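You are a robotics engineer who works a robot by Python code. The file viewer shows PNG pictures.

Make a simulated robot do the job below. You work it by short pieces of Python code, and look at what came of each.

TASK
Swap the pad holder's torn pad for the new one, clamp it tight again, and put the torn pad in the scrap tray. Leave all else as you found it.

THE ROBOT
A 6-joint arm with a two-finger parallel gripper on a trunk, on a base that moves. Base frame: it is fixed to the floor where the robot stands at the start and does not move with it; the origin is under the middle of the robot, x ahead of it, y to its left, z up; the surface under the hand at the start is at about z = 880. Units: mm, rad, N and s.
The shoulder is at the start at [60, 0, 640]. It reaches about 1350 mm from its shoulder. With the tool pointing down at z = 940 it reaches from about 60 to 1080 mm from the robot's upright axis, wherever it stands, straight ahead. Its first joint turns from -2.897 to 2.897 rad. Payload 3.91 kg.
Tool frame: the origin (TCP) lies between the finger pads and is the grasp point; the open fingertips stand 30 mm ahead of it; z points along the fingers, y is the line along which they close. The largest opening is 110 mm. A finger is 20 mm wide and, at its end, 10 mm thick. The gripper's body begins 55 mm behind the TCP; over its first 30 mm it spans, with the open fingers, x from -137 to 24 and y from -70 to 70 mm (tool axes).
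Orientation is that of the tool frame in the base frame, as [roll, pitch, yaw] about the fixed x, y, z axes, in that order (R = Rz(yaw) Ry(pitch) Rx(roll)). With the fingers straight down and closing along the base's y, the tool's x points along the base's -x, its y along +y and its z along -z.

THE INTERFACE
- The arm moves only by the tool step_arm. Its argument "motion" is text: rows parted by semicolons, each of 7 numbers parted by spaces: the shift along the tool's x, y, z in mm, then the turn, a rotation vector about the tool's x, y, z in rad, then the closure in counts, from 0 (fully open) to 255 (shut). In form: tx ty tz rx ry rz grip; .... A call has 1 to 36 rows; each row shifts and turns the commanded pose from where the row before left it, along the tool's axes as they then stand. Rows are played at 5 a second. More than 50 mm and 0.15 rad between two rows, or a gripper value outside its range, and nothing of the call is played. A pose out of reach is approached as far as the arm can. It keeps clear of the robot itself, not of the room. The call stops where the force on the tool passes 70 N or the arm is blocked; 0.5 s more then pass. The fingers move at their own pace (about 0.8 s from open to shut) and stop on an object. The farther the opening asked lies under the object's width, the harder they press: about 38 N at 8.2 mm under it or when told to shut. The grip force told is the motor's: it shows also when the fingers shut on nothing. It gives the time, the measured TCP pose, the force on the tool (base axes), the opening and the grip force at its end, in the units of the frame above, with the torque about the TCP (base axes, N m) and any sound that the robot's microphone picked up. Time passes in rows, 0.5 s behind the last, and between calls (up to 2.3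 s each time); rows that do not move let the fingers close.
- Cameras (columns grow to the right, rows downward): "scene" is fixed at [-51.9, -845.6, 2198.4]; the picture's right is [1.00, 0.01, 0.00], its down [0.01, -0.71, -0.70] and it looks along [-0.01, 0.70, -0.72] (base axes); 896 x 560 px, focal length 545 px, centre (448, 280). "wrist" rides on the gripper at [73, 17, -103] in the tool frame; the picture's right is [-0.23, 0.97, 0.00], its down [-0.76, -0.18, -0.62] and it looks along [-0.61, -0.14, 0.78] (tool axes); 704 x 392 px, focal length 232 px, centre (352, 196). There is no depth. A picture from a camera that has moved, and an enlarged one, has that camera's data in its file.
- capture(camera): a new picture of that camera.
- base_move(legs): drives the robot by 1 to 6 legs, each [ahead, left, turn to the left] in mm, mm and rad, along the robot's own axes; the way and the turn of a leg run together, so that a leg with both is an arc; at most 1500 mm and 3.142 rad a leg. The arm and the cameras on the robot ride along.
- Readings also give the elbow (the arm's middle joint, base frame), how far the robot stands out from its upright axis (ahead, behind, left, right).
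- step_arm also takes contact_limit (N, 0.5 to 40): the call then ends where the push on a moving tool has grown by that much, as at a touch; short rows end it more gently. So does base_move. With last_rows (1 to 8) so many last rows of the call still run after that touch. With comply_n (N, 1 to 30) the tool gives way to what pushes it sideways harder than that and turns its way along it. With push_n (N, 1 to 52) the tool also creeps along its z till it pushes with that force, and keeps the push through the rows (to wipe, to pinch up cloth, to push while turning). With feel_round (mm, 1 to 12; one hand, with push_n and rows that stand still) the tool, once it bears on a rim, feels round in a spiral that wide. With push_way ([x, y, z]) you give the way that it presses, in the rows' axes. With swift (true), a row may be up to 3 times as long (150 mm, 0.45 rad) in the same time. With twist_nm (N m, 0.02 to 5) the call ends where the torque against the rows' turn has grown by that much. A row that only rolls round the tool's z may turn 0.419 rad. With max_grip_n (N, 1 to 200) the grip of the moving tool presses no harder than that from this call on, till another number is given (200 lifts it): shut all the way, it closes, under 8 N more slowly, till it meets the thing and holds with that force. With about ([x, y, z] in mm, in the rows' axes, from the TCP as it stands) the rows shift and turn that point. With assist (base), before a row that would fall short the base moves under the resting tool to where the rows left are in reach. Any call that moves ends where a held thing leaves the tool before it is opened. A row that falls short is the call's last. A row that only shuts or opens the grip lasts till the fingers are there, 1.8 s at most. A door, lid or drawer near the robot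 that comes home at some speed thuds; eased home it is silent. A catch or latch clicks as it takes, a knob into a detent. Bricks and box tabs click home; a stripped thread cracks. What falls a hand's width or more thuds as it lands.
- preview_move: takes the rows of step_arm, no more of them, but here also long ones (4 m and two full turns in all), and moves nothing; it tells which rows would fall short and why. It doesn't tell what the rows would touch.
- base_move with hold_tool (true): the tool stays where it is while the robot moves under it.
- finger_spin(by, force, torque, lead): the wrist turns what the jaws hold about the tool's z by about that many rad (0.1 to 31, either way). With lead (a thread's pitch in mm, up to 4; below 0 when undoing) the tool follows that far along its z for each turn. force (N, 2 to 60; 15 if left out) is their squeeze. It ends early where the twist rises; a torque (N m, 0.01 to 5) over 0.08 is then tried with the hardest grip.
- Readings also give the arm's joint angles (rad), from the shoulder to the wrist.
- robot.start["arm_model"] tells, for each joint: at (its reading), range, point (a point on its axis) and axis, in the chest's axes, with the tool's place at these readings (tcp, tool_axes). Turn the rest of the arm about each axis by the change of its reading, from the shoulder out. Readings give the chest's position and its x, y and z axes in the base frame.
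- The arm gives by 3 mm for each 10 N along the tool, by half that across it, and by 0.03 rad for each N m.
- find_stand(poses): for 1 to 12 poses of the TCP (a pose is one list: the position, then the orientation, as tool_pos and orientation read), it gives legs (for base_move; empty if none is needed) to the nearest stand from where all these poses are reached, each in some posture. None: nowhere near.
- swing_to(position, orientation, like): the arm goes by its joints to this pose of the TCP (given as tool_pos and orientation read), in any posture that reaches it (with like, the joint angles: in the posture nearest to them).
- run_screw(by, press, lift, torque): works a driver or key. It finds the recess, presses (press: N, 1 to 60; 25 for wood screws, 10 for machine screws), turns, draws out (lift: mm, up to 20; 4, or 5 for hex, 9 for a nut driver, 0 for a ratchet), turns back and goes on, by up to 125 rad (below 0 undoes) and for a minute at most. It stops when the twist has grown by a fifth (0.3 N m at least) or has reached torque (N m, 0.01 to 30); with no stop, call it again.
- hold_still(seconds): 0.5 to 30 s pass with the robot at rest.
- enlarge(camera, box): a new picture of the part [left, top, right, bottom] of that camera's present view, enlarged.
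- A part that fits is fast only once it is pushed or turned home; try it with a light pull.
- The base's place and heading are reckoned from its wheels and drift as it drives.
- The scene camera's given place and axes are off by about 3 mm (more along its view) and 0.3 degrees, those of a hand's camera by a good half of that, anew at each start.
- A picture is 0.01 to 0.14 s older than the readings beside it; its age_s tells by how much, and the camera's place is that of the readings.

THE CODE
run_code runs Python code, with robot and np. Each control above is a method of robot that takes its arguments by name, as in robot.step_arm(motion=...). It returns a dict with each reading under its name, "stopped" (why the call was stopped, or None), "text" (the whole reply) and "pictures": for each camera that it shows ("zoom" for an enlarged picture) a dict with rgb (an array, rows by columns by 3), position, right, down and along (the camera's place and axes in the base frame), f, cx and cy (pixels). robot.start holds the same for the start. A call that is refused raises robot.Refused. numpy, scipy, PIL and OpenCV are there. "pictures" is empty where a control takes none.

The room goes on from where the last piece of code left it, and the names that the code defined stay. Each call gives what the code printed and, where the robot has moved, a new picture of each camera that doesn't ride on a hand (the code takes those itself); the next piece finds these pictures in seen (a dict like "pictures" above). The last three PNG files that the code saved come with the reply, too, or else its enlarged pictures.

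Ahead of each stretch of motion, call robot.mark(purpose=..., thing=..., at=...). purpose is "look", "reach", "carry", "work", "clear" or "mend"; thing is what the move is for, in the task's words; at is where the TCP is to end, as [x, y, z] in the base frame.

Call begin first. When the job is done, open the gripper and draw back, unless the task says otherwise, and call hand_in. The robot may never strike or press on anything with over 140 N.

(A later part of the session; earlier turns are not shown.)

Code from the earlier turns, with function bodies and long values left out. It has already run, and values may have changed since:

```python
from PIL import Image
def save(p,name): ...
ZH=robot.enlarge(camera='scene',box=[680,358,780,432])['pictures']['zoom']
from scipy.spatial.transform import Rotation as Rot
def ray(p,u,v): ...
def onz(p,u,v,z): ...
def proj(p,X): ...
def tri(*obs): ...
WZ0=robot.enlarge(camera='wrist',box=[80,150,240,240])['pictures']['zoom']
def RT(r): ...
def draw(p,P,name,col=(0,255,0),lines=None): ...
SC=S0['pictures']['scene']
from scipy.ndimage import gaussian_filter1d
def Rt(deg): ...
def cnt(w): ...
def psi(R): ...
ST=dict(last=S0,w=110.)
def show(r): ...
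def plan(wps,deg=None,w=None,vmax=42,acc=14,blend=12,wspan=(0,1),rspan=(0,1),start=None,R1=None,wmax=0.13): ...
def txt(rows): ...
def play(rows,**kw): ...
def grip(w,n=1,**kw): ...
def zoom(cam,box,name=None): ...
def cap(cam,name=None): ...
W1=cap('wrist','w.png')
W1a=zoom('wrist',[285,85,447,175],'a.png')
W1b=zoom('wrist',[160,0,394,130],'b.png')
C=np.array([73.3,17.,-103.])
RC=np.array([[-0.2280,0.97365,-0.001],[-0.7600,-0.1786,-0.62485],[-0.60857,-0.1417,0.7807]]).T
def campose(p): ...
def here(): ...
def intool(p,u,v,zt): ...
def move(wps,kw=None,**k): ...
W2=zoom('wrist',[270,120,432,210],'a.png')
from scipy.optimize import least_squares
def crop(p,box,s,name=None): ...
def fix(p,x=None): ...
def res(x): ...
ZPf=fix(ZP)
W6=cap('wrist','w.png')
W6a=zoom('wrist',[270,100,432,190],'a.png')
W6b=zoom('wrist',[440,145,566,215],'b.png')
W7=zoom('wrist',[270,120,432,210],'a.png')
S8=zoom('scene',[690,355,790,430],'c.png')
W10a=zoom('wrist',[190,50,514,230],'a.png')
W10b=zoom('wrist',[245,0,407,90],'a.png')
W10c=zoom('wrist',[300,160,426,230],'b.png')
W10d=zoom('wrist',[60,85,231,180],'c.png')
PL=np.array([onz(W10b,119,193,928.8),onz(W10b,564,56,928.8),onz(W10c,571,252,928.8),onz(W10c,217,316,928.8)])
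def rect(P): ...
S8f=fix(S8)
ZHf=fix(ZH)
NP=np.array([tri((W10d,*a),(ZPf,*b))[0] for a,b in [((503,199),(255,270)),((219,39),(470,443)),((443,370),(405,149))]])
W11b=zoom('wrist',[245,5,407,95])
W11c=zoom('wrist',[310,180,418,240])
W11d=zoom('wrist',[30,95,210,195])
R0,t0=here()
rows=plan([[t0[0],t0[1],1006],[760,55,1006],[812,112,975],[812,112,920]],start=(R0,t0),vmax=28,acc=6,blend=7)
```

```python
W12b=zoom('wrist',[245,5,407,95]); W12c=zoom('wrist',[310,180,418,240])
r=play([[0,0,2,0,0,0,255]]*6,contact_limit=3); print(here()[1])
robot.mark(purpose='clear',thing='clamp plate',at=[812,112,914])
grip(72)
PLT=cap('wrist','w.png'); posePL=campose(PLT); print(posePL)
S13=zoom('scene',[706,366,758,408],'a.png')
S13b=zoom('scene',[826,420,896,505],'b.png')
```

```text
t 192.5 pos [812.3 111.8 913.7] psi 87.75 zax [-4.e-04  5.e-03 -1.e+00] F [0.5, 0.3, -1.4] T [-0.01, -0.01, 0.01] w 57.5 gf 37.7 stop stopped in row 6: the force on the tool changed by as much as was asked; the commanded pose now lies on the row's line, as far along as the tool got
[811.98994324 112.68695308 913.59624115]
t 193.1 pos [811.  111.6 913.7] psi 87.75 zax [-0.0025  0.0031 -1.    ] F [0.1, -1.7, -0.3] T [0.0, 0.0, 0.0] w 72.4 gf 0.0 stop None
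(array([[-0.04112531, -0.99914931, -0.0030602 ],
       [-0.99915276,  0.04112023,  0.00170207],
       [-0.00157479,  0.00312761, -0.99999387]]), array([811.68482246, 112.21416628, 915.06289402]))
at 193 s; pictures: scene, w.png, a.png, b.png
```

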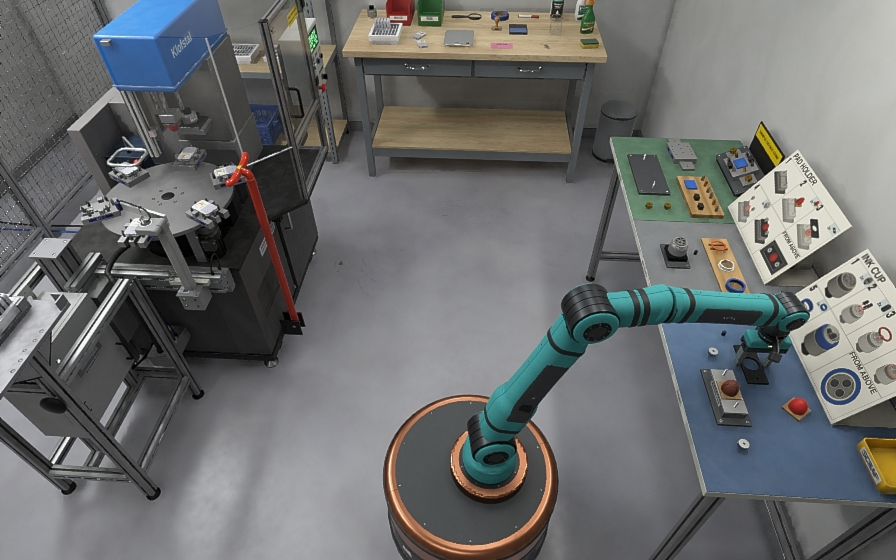

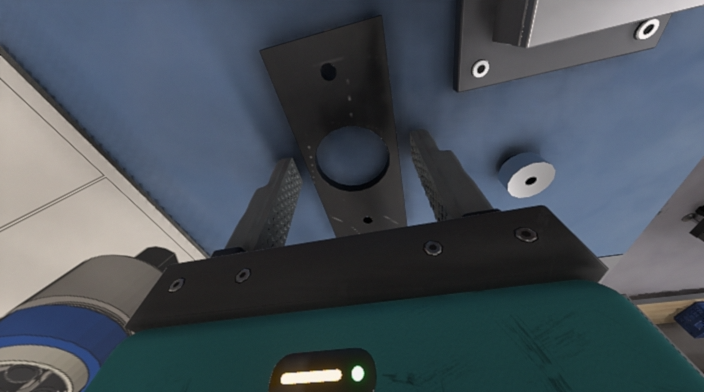

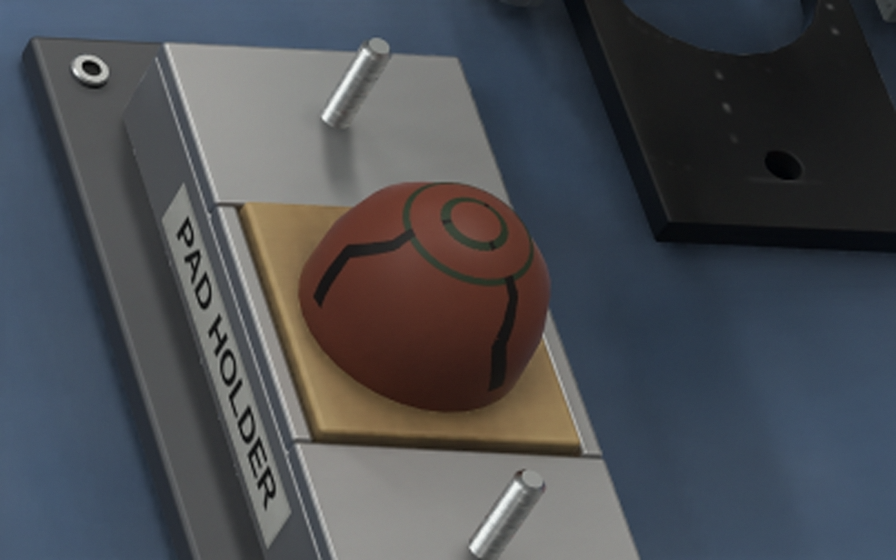

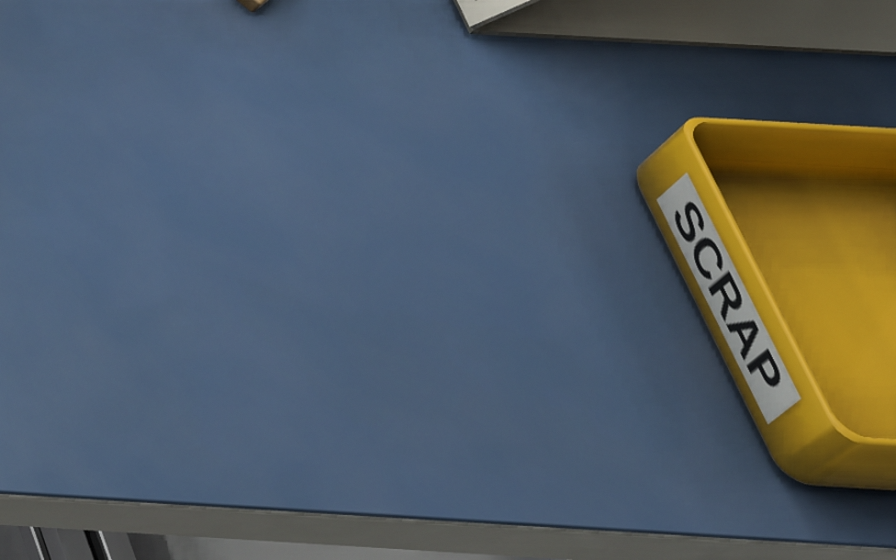

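```python
q=fix(S13)
a,b,c=[onz(q,u,v,921) for u,v in[(243,203),(321,434),(585,448)]]
rect(np.array([a,b,c,a+c-b]))
print('block',[onz(q,u,v,917.5).round(1) for u,v in[(163,43),(458,57),(216,204),(294,442),(603,458)]])
print('stud feet',onz(q,335,121,917.5),'tips',onz(q,378,46,943),onz(q,531,479,943))
q=fix(S13b)
cT=crop(W1,(0,185,200,305),4,'a.png')
print('tray foot',onz(q,636,182,883),onz(q,790,480,883),onz(q,896,489,883))
for z in(915,920,925): print('rim',z,onz(q,684,117,z),onz(q,840,443,z),onz(q,896,127,z))
SCf=fix(SC)
print('board low',onz(SCf,776,308,886),onz(SCf,832,424,886))
for z in (1000,1030,1060,1090): print('board top far corner',onz(SCf,867,250,z))
```

```text
[[674.2, 27.9, 921.0], [672.0, -27.6, 921.0], [724.3, -29.9, 921.0], [726.5, 25.6, 921.0]] 
  sides [55.6 52.3 55.6 52.3] ang [-92.3  -2.5  87.7 177.5] c [699.3  -1.  921. ]
block [array([672.3,  70.5, 917.5]), array([733.7,  68.1, 917.5]), array([670.5,  29.9, 917.5]), array([667.9, -27.4, 917.5]), array([729.2, -29.9, 917.5])]
stud feet [702.19588124  51.25573504 917.5       ] tips [702.3446151   52.37192905 943.        ] [697.69544245 -51.25405525 943.        ]
tray foot [ 992.07636386 -144.44965537  883.        ] [ 989.20144394 -263.32366358  883.        ] [1026.55485349 -265.96289326  883.        ]
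rim 915 [ 999.05988603 -133.63138771  915.        ] [ 989.33493839 -263.3354714   915.        ] [1079.14424645 -136.31089139  915.        ]
rim 920 [ 994.96423768 -136.40400104  920.        ] [ 985.27718441 -265.60267787  920.        ] [1074.7365402  -139.07306373  920.        ]
rim 925 [ 990.86858933 -139.17661438  925.        ] [ 981.21943044 -267.86988435  925.        ] [1070.32883394 -141.83523607  925.        ]
board low [974.52490071 335.42195943 886.        ] [958.41543225 -78.62062576 886.        ]
board top far corner [1281.26163017  491.66241419 1000.        ]
board top far corner [1247.87857556  458.19028331 1030.        ]
board top far corner [1214.49552095  424.71815243 1060.        ]
board top far corner [1181.11246633  391.24602155 1090.        ]
at 193 s; pictures: a.png
```

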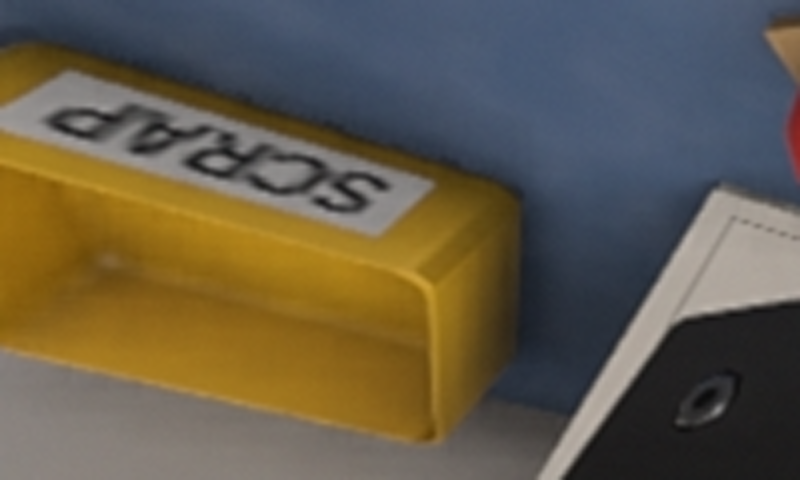

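```python
print('tray rim far corner',onz(cT,437,442,922),'near',onz(cT,432,275,922),'bench back',onz(cT,500,400,883),onz(cT,560,412,883))
robot.mark(purpose='reach',thing='torn pad',at=[699.3,-0.8,953])
r=move([[811.5,112,965],[770,70,1003],[703,4,1000],[699.3,-0.8,975],[699.3,-0.8,953.3]],deg=87.6,w=64,vmax=32,acc=9,blend=7,wspan=(0.3,1))
W14=cap('wrist','w.png')
W14a=zoom('wrist',[226,80,478,220],'a.png')
S14=zoom('scene',[700,366,770,418],'c.png')
```

```text
tray rim far corner [1109.61093375 -148.45157607  922.        ] near [ 991.19421613 -140.92948779  922.        ] bench back [1156.60186645 -155.92091376  883.        ] [1155.12992026 -133.32209714  883.        ]
t 195.9 pos [700.6  -1.6 950.4] psi 87.30 zax [ 5.e-04 -1.e-03 -1.e+00] F [0.2, 0.5, -0.1] T [0.0, -0.01, -0.01] w 65.2 gf 0.1 stop None
   cam-derived [698.72  -1.97 952.66] psi 87.44 aim [699.3, -0.8, 953.3]
at 196 s; pictures: scene, w.png, a.png, c.png
```

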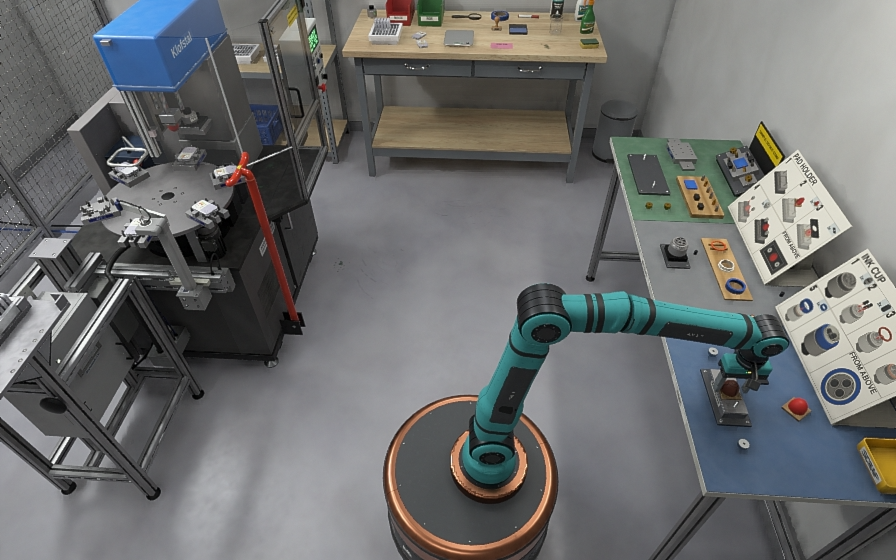

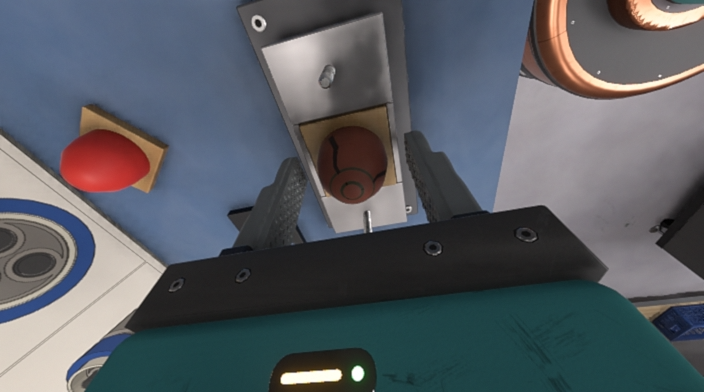

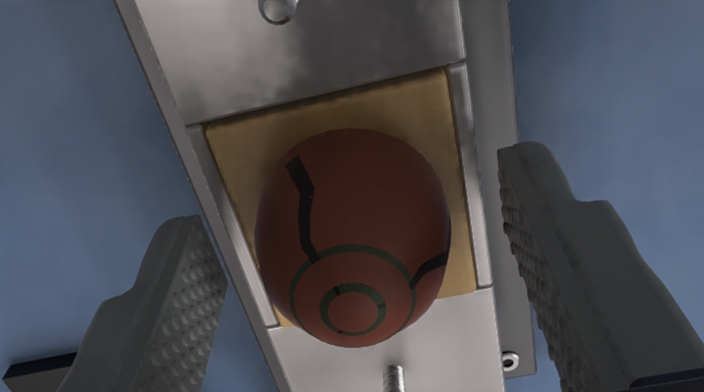

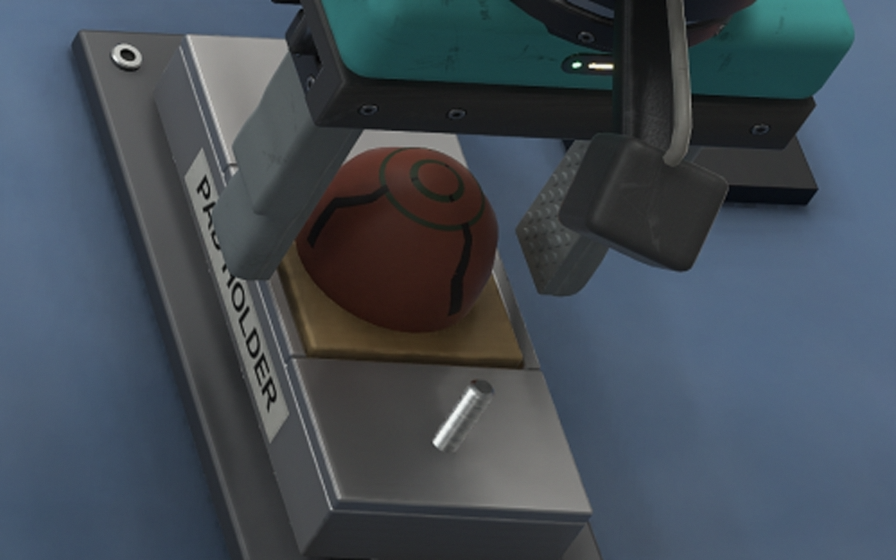

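```python
W14b=zoom('wrist',[245,5,407,95]); W14c=zoom('wrist',[310,180,418,240]); W14d=zoom('wrist',[30,95,210,195])
def stack(ps,name):
    Image.fromarray(np.vstack([p['rgb'] for p in ps])).save(name)
stack([W11b,W14b],'a.png'); stack([W11c,W14c],'b.png'); stack([W11d,W14d],'c.png')
```

```text
at 196 s; pictures: a.png, b.png, c.png
```

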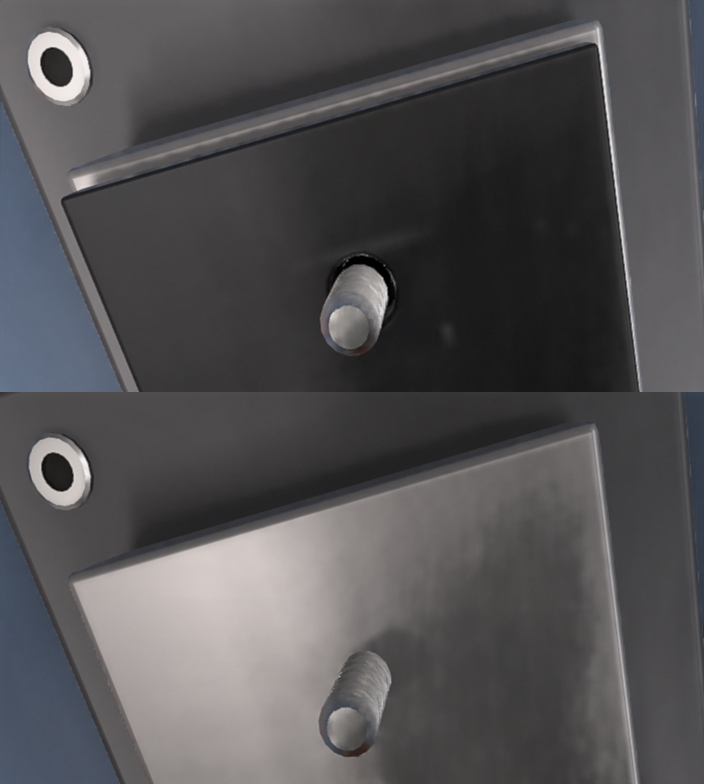

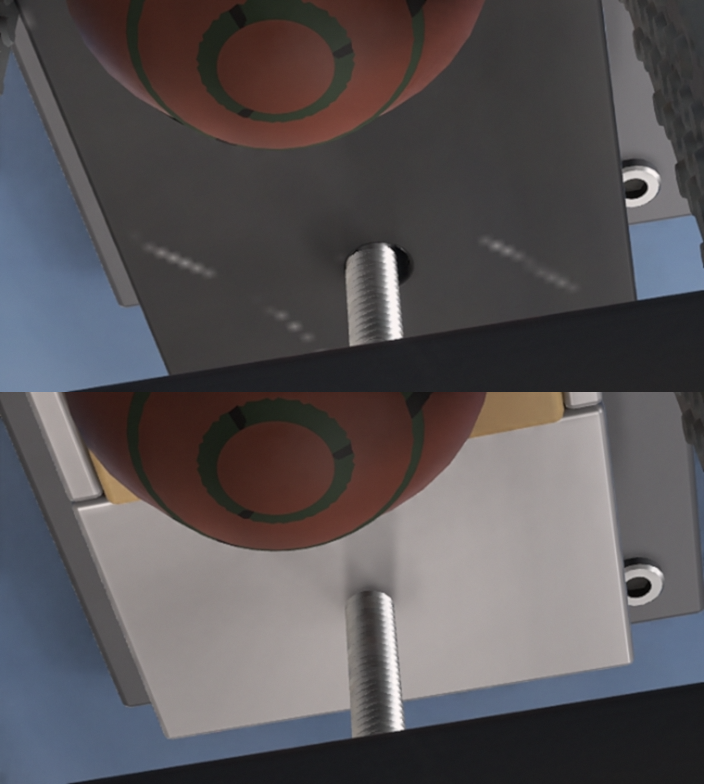

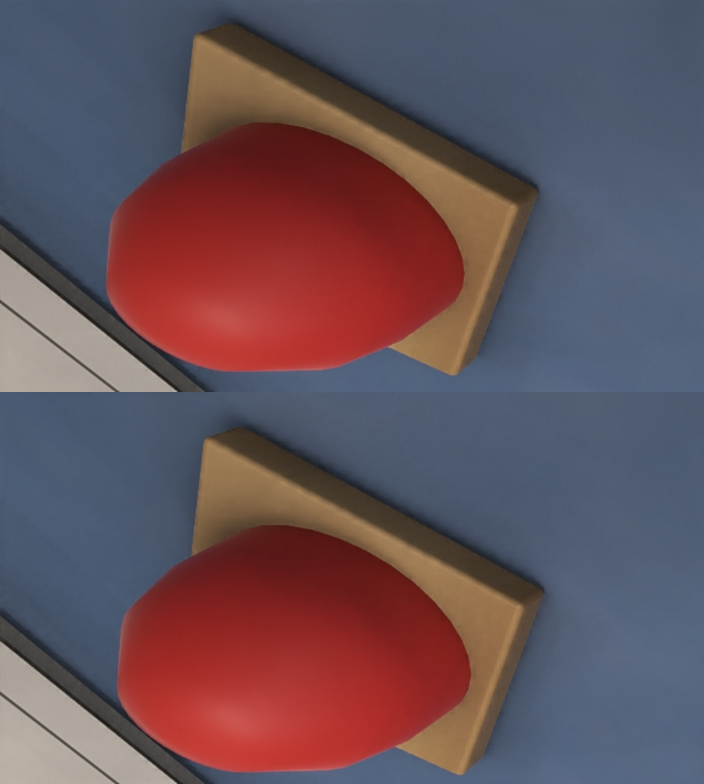

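```python
V={
'v0':[('nutFar',WZ0,386,286),('nutNear',WZ0,111,327),('padTop',WZ0,229,322),('scrTL',WZ0,493,90),('scrBL',WZ0,94,159),('scrTR',WZ0,600,241),('blkTL',WZ0,432,149),('blkBL',WZ0,73,209)],
'v1':[('nutFar',W1a,342,256.5),('nutNear',W1b,147,163.5),('padTop',W1b,399,325),('scrTL',W1a,548,60),('studFar',W1a,341,244),('studNear',W1b,158,160)],
'v2':[('nutFar',W2,356,214),('studFar',W2,355.5,197)],
'v6':[('nutNear',W6a,356.5,225.5),('studNear',W6a,356.5,212),('scrBR',W6a,178,204),('studFar',W6b,198,239),('nutA',W6b,522,255)],
'v10':[('studNear',W10b,359.5,292),('scrBR',W10b,107.5,83),('studFar',W10c,369,278),('scrTL',W10c,573.5,167.5),('padTop',W10a,350,245),('blkBL',W10b,567,40),('blkBR',W10b,125,175),('npL',W10d,503,199),('npB',W10d,219,39),('npT',W10d,443,370)],
'v11':[('studNear',W11b,348.5,327),('scrBR',W11b,56,67),('scrTL',W11c,635.5,186.5),('padTop',W11c,275.5,65),('blkBL',W11b,600,24),('blkBR',W11b,70,178),('npL',W11d,516,207),('npB',W11d,195,35),('npT',W11d,457,376)],
'v14':[('studNear',W14b,346.5,337),('scrBR',W14b,57,80),('scrTL',W14c,639,192.5),('padTop',W14c,275.5,77),('blkBL',W14b,595,36),('blkBR',W14b,69,190),('blkTL',W14c,633,271),('blkTR',W14c,168,347),('npL',W14d,522,214),('npB',W14d,205,47),('npT',W14d,463,383)],
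}
def bundle(V,verbose=True,free=()):
    names=sorted({o[0] for v in V.values() for o in v}); 
    names=[n for n in names if sum(o[0]==n for v in V.values() for o in v)>1]
    X0=np.array([tri(*[o[1:] for v in V.values() for o in v if o[0]==n])[0] for n in names])
    vs=list(V); P0=[campose(V[v][0][1]) for v in vs]
    def unpack(x):
        m=x[:6]; d=x[6:6+6*len(vs)].reshape(-1,6); X=x[6+6*len(vs):].reshape(-1,3); return m,d,X
    def res(x,detail=False):
        m,d,X=unpack(x); out=[m[:3]/np.array([0.7,0.3,1.0]),m[3:]/0.003,(d[:,:3]/0.7).ravel(),(d[:,3:]/0.0015).ravel()]
        Rm=Rot.from_rotvec(m[3:]).as_matrix()@RC
        for i,v in enumerate(vs):
            R=Rot.from_rotvec(d[i,3:]).as_matrix()@P0[i][0]; t=P0[i][1]+d[i,:3]
            for n,p,u,w in V[v]:
                if n not in names: continue
                c=(R@Rm).T@(X[names.index(n)]-t-R@(C+m[:3]))
                e=np.array([p['cx']+p['f']*c[0]/c[2]-u,p['cy']+p['f']*c[1]/c[2]-w])
                if detail and np.abs(e).max()>1.8: print('  big',v,n,e.round(1))
                out.append(e/(2 if n[:2] in('bl','np','po') else 0.8))
        return np.concatenate(out)
    s=least_squares(res,np.r_[np.zeros(6+6*len(vs)),X0.ravel()],x_scale='jac'); m,d,X=unpack(s.x); res(s.x,True)
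    poses={v:(Rot.from_rotvec(d[i,3:]).as_matrix()@P0[i][0],P0[i][1]+d[i,:3]) for i,v in enumerate(vs)}
    if verbose:
        print('mount',m.round(4),'cost',s.cost)
        for v in vs: print(v,poses[v][1].round(2),'psi %.2f'%psi(poses[v][0]),poses[v][0][:,2].round(4))
        for n,x in zip(names,X): print(n,x.round(2))
    return m,poses,dict(zip(names,X))
m,poses,XX=bundle(V)
```

```text
big v0 blkBL [-1.8 -2.1]
mount [-0.2843 -0.0679 -0.0053  0.0016  0.0023  0.0003] cost 14.47149975316321
v0 [ 613.43  341.62 1085.97] psi -0.03 [-0.002  -0.0014 -1.    ]
v1 [706.68  44.85 997.25] psi 42.11 [-6.0e-04 -3.7e-03 -1.0e+00]
v2 [701.45  51.19 966.04] psi 42.06 [-0.0046  0.0035 -1.    ]
v6 [696.43 -53.23 989.06] psi 29.84 [-0.0027  0.0051 -1.    ]
v10 [ 6.9857e+02 -1.0000e-02  9.7959e+02] psi 87.13 [ 0.0012  0.0023 -1.    ]
v11 [ 6.9917e+02 -5.1000e-01  9.5183e+02] psi 87.66 [-0.001   0.0019 -1.    ]
v14 [698.94  -1.4  951.54] psi 87.36 [ 4.e-04 -5.e-04 -1.e+00]
blkBL [665.62 -69.12 917.55]
blkBR [725.35 -71.89 921.61]
blkTL [672.19  69.9  917.5 ]
npB [871.66 -74.7  891.66]
npL [843.41 -32.58 890.9 ]
npT [886.08  -1.85 892.89]
nutFar [701.6   50.94 948.84]
nutNear [696.79 -53.18 949.06]
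padTop [699.17  -1.15 956.45]
scrBR [730.74 -82.82 893.34]
scrTL [668.07  80.67 892.27]
studFar [701.88  51.06 943.72]
studNear [696.93 -53.29 944.24]
at 196 s; pictures: none, as the robot has not moved
```

```python
r=grip(0,max_grip_n=20)
W15=zoom('wrist',[226,80,478,220],'a.png')
S15=zoom('scene',[700,366,770,418],'c.png')
R0,t0=here()
rows=plan([[t0[0],t0[1],1005],[830,-165,1005],[1042,-206,995],[1042,-206,932]],deg=-2.5,start=(R0,t0),vmax=40,acc=8,blend=9,rspan=(0.1,0.68))
print(len(rows),robot.preview_move(motion=txt(rows))['text'])
```

```text
t 197.4 pos [700.7  -1.8 950.8] psi 87.30 zax [ 5.e-04 -1.e-03 -1.e+00] F [1.1, 0.7, 1.4] T [0.01, 0.02, 0.0] w 41.5 gf 18.7 stop None
31 every row is in reach
at 197 s; pictures: scene, a.png, c.png
```

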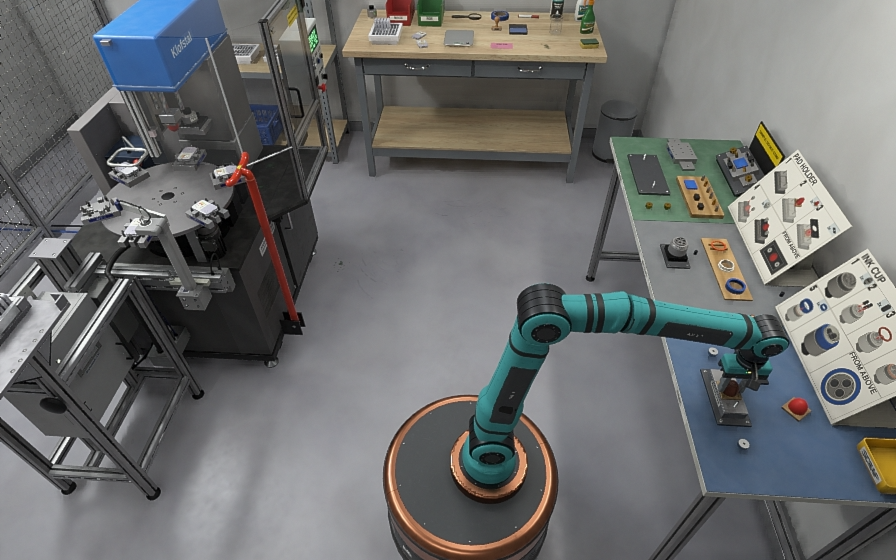

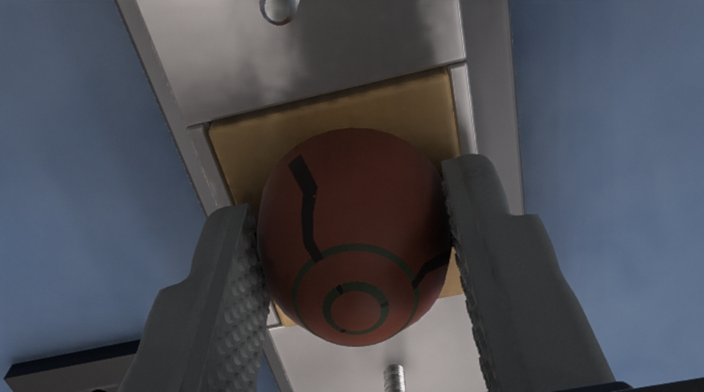

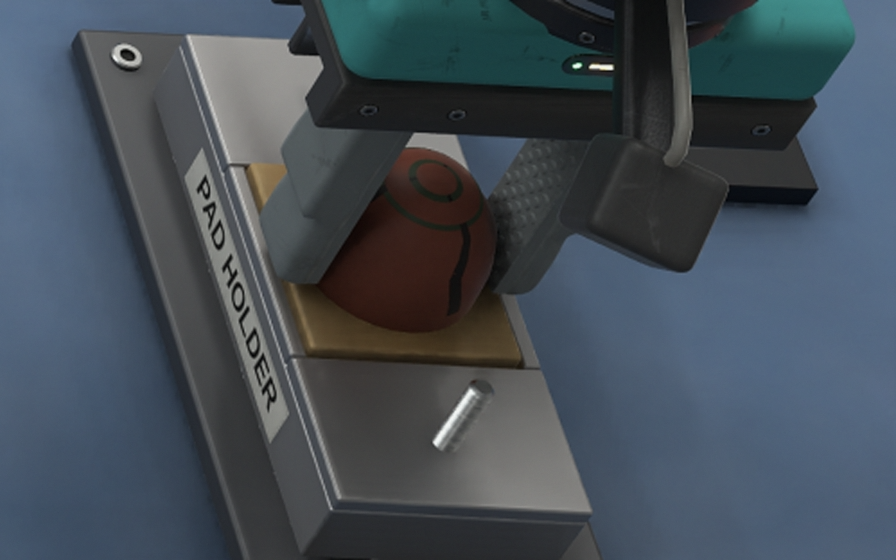

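```python
yb=onz(SCf,355,131,0); print('back wall foot',yb)
for uv in[(683,0),(640,120)]:
    o,d=ray(SCf,*uv); print(o+d*(yb[1]-80-o[1])/d[1])
def box(xr,yr,zr): return [[x,y,z] for x in np.linspace(*xr,4) for y in np.linspace(*yr,4) for z in np.linspace(*zr,3)]
HAND=np.array(box((-180,-90),(-45,45),(-150,-55))+box((-45,24),(-72,72),(-125,-55))+box((55,100),(-5,40),(-135,-90))+box((-60,60),(-60,60),(-260,-125)))
BD=np.array([[958+0.039*(y+79)+s*145,y-s*6,886+s*264] for y in np.linspace(-79,335,60) for s in np.linspace(0,1,40)]+[[1103+k,-85,z] for k in(0,30) for z in np.linspace(886,1150,30)])
from scipy.spatial import cKDTree
BT=cKDTree(BD)
def clearance(rows,start):
    R,t=start; best=1e9
    for r in rows:
        t=t+R@np.array(r[:3]); R=R@Rot.from_rotvec(r[3:6]).as_matrix()
        best=min(best,BT.query(t+HAND@R.T)[0].min())
    return round(best,1)
rows=plan([[t0[0],t0[1],1005],[830,-165,1005],[1042,-206,995],[1042,-206,932]],deg=-2.5,start=(R0,t0),vmax=40,acc=8,blend=9,rspan=(0.08,0.8),wmax=0.14)
print(len(rows),clearance(rows,(R0,t0)))
z=zoom('scene',[600,60,896,300],'a.png')
crop(W6,(0,100,260,392),2,'b.png');
```

```text
back wall foot [-847.10004473 2905.4932101     0.        ]
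[1344.68485626 2825.4932101   986.00172836]
[1282.67714882 2825.4932101   159.49056161]
25 10.3
at 197 s; pictures: a.png, b.png
```

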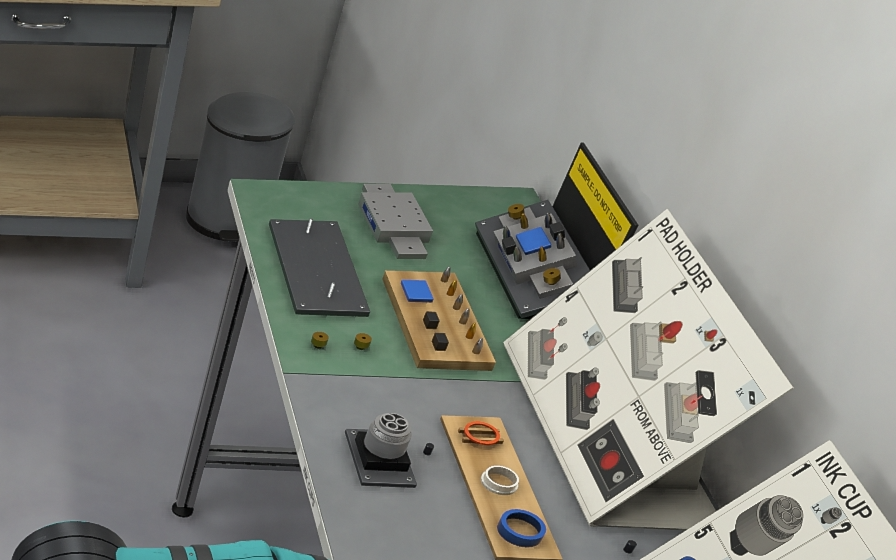

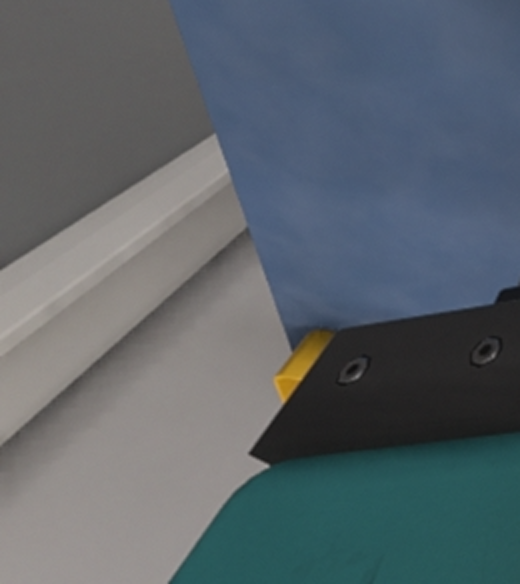

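```python
def maxx(rows,start):
    R,t=start; best=-1e9
    for r in rows:
        t=t+R@np.array(r[:3]); R=R@Rot.from_rotvec(r[3:6]).as_matrix(); best=max(best,(t+HAND@R.T)[:,0].max())
    return round(best,1)
def plan(wps,deg=None,w=None,vmax=42,acc=14,blend=12,wspan=(0,1),rspan=(0,1),start=None,R1=None,wmax=0.14):
    R0,t0=start if start is not None else RT(ST['last'])
    if R1 is None: R1=R0 if deg is None else Rt(deg)
    dpsi=0. if deg is None else np.radians(deg-psi(R0))
    Rz=lambda a:Rot.from_euler('z',a).as_matrix()
    rv=Rot.from_matrix(R0.T@Rz(-dpsi)@R1).as_rotvec()
    P=np.array([t0]+[np.array(p,float) for p in wps])
    s=np.r_[0,np.cumsum(np.linalg.norm(np.diff(P,axis=0),axis=1))]; L=max(s[-1],1e-3)
    n=2001; ss=np.linspace(0,L,n); Q=np.stack([np.interp(ss,s,P[:,k]) for k in range(3)],1)
    if len(P)>2 and blend>0:
        E=np.vstack([2*Q[0]-Q[:0:-1],Q,2*Q[-1]-Q[-2::-1]]); Q=gaussian_filter1d(E,blend/L*n,axis=0)[n-1:2*n-1]
    fr=np.clip((ss/L-rspan[0])/(rspan[1]-rspan[0]),0,1)
    fr=gaussian_filter1d(np.r_[-fr[:0:-1],fr,2-fr[-2::-1]],30)[n-1:2*n-1]
    ds=L/(n-1); rate=np.abs(np.gradient(fr,ds))*(abs(dpsi)+np.linalg.norm(rv))
    v=np.minimum(vmax,wmax/np.maximum(rate,1e-9))
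    v=np.minimum(v,np.sqrt(2*acc*(np.minimum(ss,L-ss)+0.1)))
    for i in range(1,n): v[i]=min(v[i],np.sqrt(v[i-1]**2+2*acc*ds))
    for i in range(n-2,-1,-1): v[i]=min(v[i],np.sqrt(v[i+1]**2+2*acc*ds))
    T=np.r_[0,np.cumsum(ds/(0.5*(v[1:]+v[:-1])))]; N=int(np.ceil(T[-1])); assert N<=36,N
    si=np.interp(np.arange(1,N+1)*T[-1]/N,T,ss)
    w0=ST['w']; w1=w0 if w is None else w
    rows=[];Rp,tp=R0,t0
    for a in si:
        ti=np.array([np.interp(a,ss,Q[:,j]) for j in range(3)]); f=np.interp(a,ss,fr)
        Ri=Rz(dpsi*f)@R0@Rot.from_rotvec(rv*f).as_matrix()
        wi=w0+(w1-w0)*np.clip((a/L-wspan[0])/(wspan[1]-wspan[0]),0,1)
        rows.append([*(Rp.T@(ti-tp)),*Rot.from_matrix(Rp.T@Ri).as_rotvec(),cnt(wi)]); Rp,tp=Ri,ti
    return rows
st=poses['v14']; t0=st[1]
rows=plan([[t0[0],t0[1],1005],[860,-160,1005],[1045,-207,995],[1045,-207,931]],deg=-122.5,start=st,vmax=40,acc=8,blend=9,rspan=(0.06,0.86),wmax=0.146)
pv=robot.preview_move(motion=txt(rows))['text']
print(len(rows),clearance(rows,st),maxx(rows,st),pv)
if clearance(rows,st)>20 and maxx(rows,st)<1150 and pv.startswith('every'):
    robot.mark(purpose='carry',thing='torn pad',at=[1045,-207,924])
    r=play(rows); print(here()[1])
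    W16=cap('wrist','w.png'); S16=zoom('scene',[786,390,896,510],'a.png'); S16b=zoom('scene',[700,366,770,418],'c.png')
```

```text
32 26.3 1132.5 every row is in reach
t 205.3 pos [1046.3 -206.6  932.4] psi -122.42 zax [ 0.      0.0012 -1.    ] F [0.4, 0.2, -0.8] T [0.0, 0.01, 0.04] w 41.5 gf 18.7 stop None
[1046.06823112 -207.26264159  931.3352562 ]
at 205 s; pictures: scene, w.png, a.png, c.png
```

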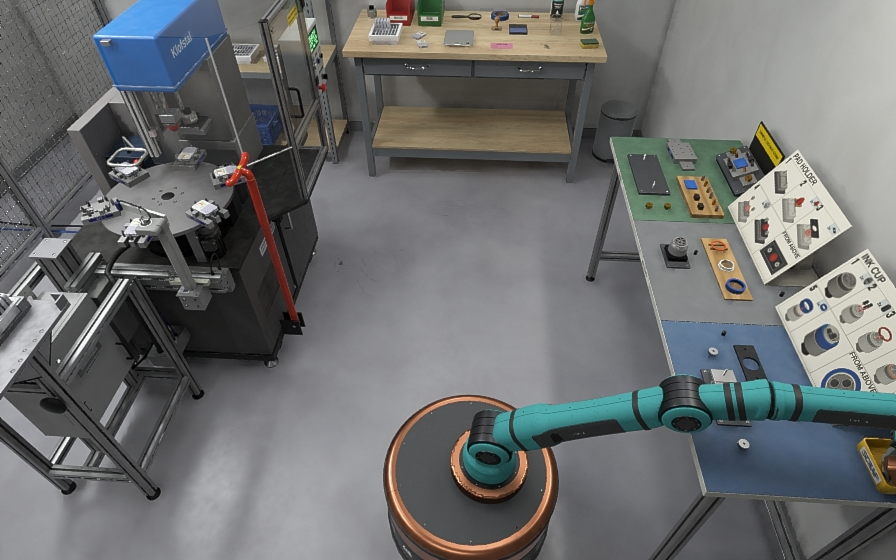

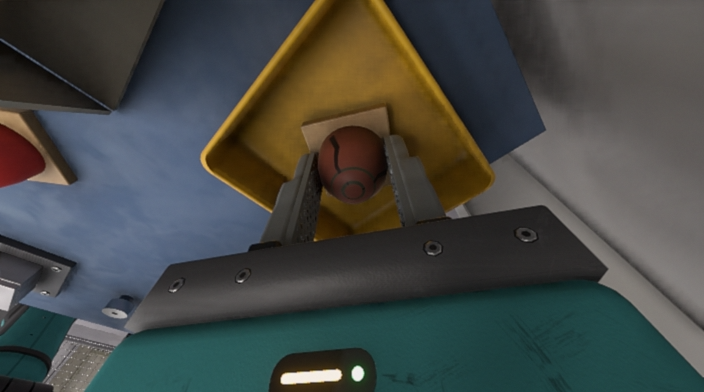

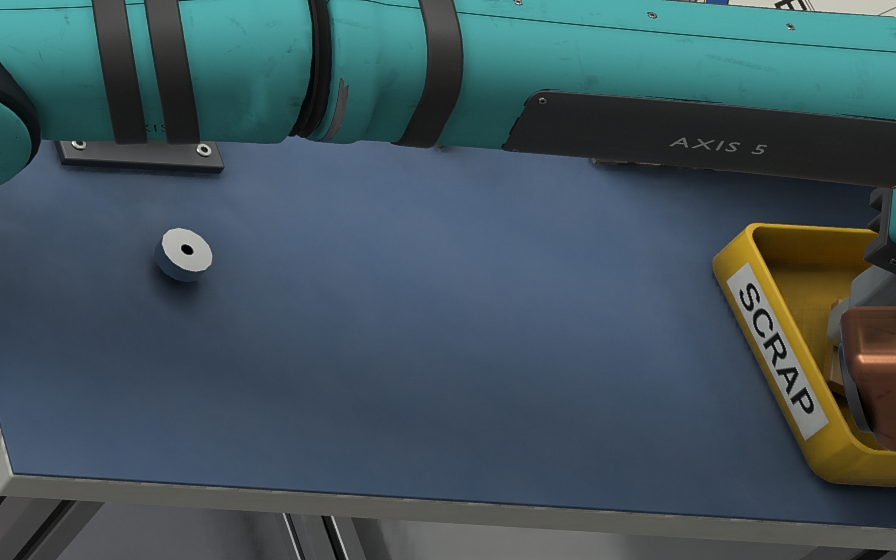

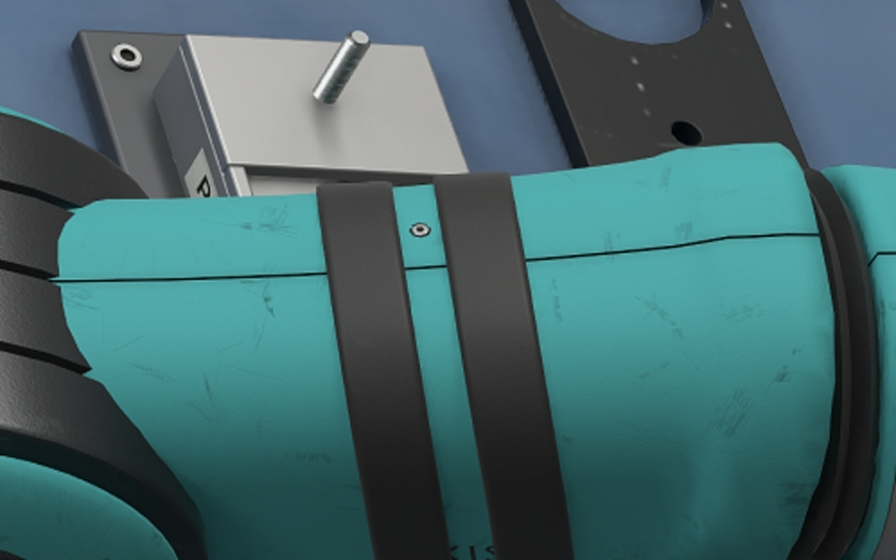

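```python
print(ST['last']['elbow'])
r=play([[0,0,2.5,0,0,0,255]]*6,contact_limit=3); print(here()[1], r['elbow'])
robot.mark(purpose='clear',thing='torn pad',at=[1045,-207,924])
grip(56)
W17=cap('wrist','w.png')
st=here(); t0=st[1]
rows=plan([[t0[0],t0[1],988],[915,-175,988],[880,-45,988],[880,-37,968]],deg=-145.7,w=68,wspan=(0.2,0.8),start=st,vmax=40,acc=9,blend=9,rspan=(0.15,0.8))
print(len(rows),clearance(rows,st),maxx(rows,st),robot.preview_move(motion=txt(rows))['text'])
print(clearance([[0,0,5,0,0,0,0]]*11,(Rt(-145.7),np.array([880,-37,968.]))))
```

```text
[516.1, -97.2, 1004.9]
t 206.8 pos [1044.9 -207.2  925.4] psi -122.42 zax [ 0.      0.0012 -1.    ] F [0.9, 0.6, 0.2] T [0.02, 0.02, 0.05] w 41.5 gf 19.1 stop stopped in row 5: the force on the tool changed by as much as was asked; the commanded pose now lies on the row's line, as far along as the tool got
[1044.65185959 -207.73382985  925.98208835] [512.2, -94.0, 1007.9]
t 207.5 pos [1044.4 -207.3  925.2] psi -122.42 zax [-8.0e-04  1.7e-03 -1.0e+00] F [-0.4, 0.4, -0.7] T [0.0, -0.02, -0.02] w 55.8 gf 0.1 stop None
13 32.6 1131.8 every row is in reach
35.0
at 207 s; pictures: scene, w.png
```

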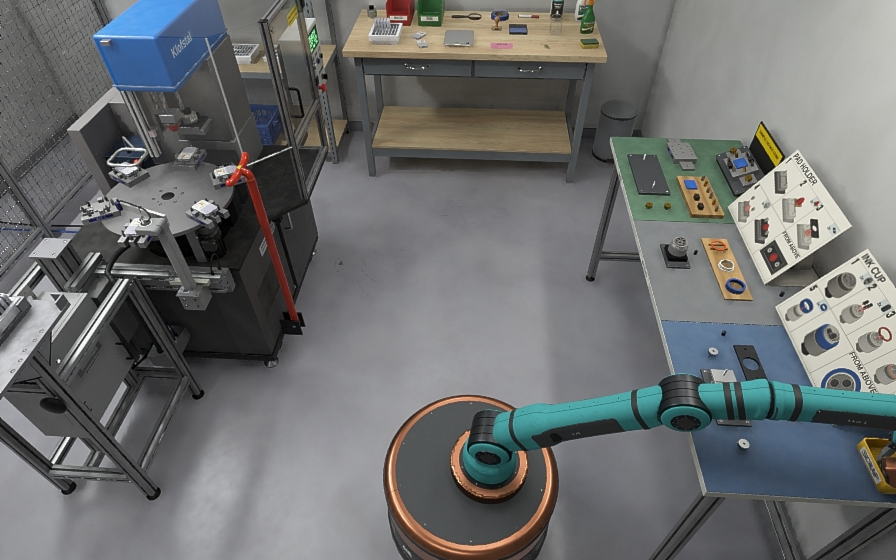

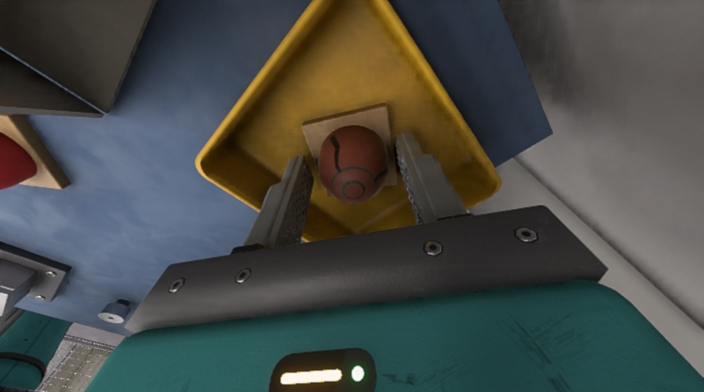

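```python
robot.mark(purpose='reach',thing='new pad',at=[880,-37,916])
r=play(rows); print(here())
W18=cap('wrist','w.png'); W18a=zoom('wrist',[270,85,432,175],'a.png')
S18=zoom('scene',[706,366,758,408],'c.png')
```

```text
t 211.1 pos [880.4 -35.  968. ] psi -145.51 zax [ 0.0056 -0.0029 -1.    ] F [0.3, -0.4, 0.4] T [0.0, -0.01, -0.02] w 68.5 gf 0.0 stop None
(array([[ 0.82289172,  0.5681673 ,  0.00592788],
       [ 0.56818376, -0.82290043, -0.00144983],
       [ 0.00405431,  0.00456118, -0.99998138]]), array([879.23376436, -35.80789473, 967.12719727]))
at 211 s; pictures: scene, w.png, a.png, c.png
```

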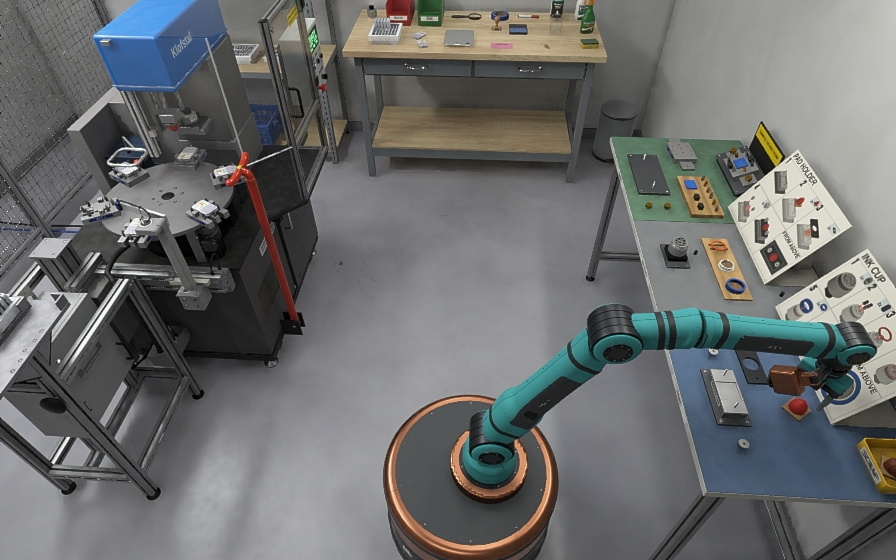

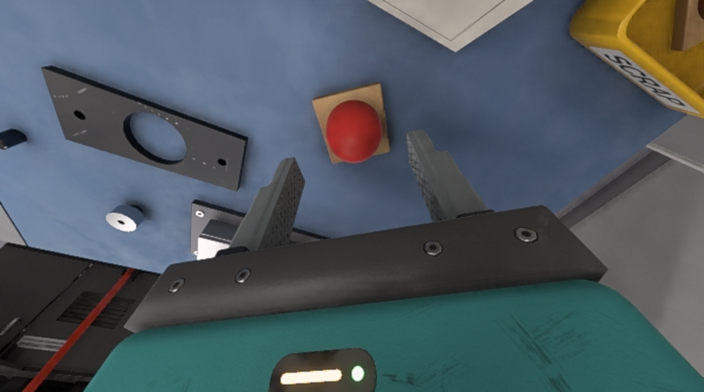

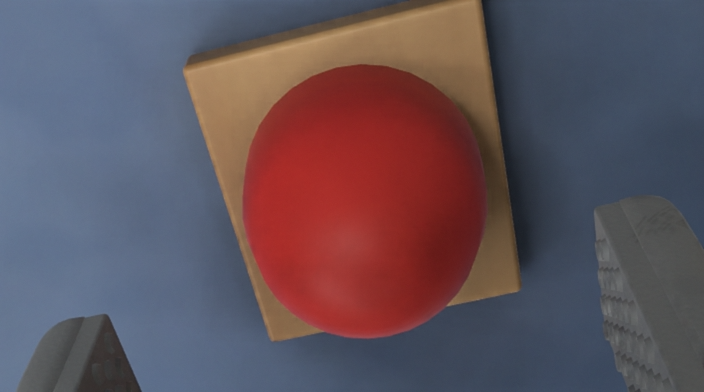

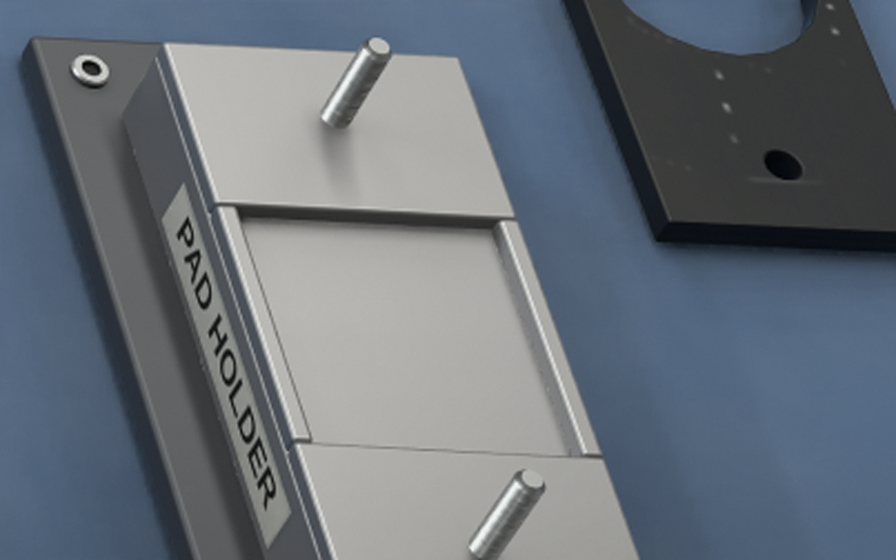

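```python
W18b=zoom('wrist',[270,78,432,168],'a.png')
for z in (891,892):
    rect(np.array([onz(W18a,182,68,z),onz(W18a,479,-1,z),onz(W18a,522,291,z),onz(W18a,272,342,z)]))
q=fix(S18)
a=onz(q,400,212,917.5)
for d in (3,4,5,6): print(d,proj(q,a-[0,0,d]))
print([onz(q,u,v,917.5).round(1) for u,v in[(235,205),(499,217),(586,457),(311,442)]])
crop(S18,(200,170,560,260),2,'b.png');
```

```text
[[890.1, 0.2, 891.0], [918.5, -42.4, 891.0], [873.4, -73.6, 891.0], [844.5, -31.2, 891.0]] 
  sides [51.2 54.8 51.3 55.4] ang [ -56.3 -145.3  124.3   34.6] c [881.6 -36.8 891. ]
[[890.4, 0.1, 892.0], [918.6, -42.2, 892.0], [873.8, -73.2, 892.0], [845.1, -31.1, 892.0]] 
  sides [50.9 54.5 51.  55.1] ang [ -56.3 -145.3  124.3   34.6] c [882.  -36.6 892. ]
3 [394.94242844 219.6042435 ]
4 [393.19136831 222.31499231]
5 [391.44195501 225.02319172]
6 [389.69418623 227.72884531]
[array([674.4,  29.8, 917.5]), array([728.3,  27.8, 917.5]), array([725.9, -29.8, 917.5]), array([671.3, -27.3, 917.5])]
at 211 s; pictures: a.png, b.png
```

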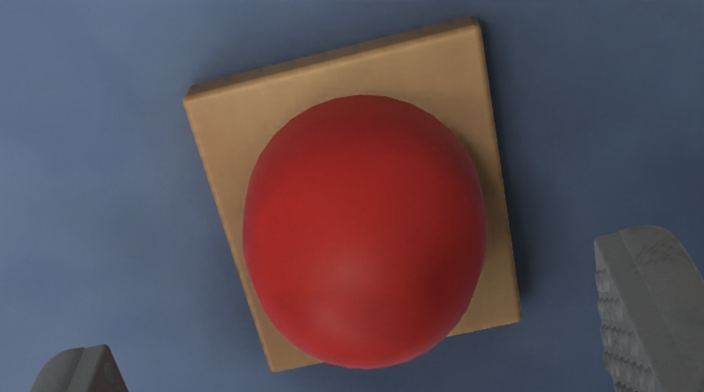

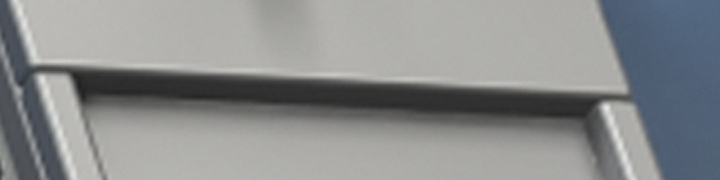

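```python
st=here(); st=(st[0],st[1]+[0,0,0.7])
rows=plan([[881.2,-37,950],[881.2,-37,916.6]],deg=-145.6,w=64,start=st,vmax=18,acc=6,blend=5)
r=play(rows); print(here())
W19=zoom('wrist',[226,80,478,220],'a.png')
S19=zoom('scene',[770,385,825,430],'c.png')
```

```text
t 212.7 pos [882.3 -37.7 915.5] psi -145.91 zax [-0.003  -0.0027 -1.    ] F [0.6, 0.0, -0.2] T [0.0, 0.01, 0.0] w 65.8 gf 0.1 stop None
(array([[ 8.28270132e-01,  5.60319467e-01, -3.26853186e-03],
       [ 5.60319615e-01, -8.28275929e-01, -9.56148440e-04],
       [-3.24299484e-03, -1.03947332e-03, -9.99994201e-01]]), array([880.92570959, -38.98922028, 915.85597984]))
at 213 s; pictures: scene, a.png, c.png
```

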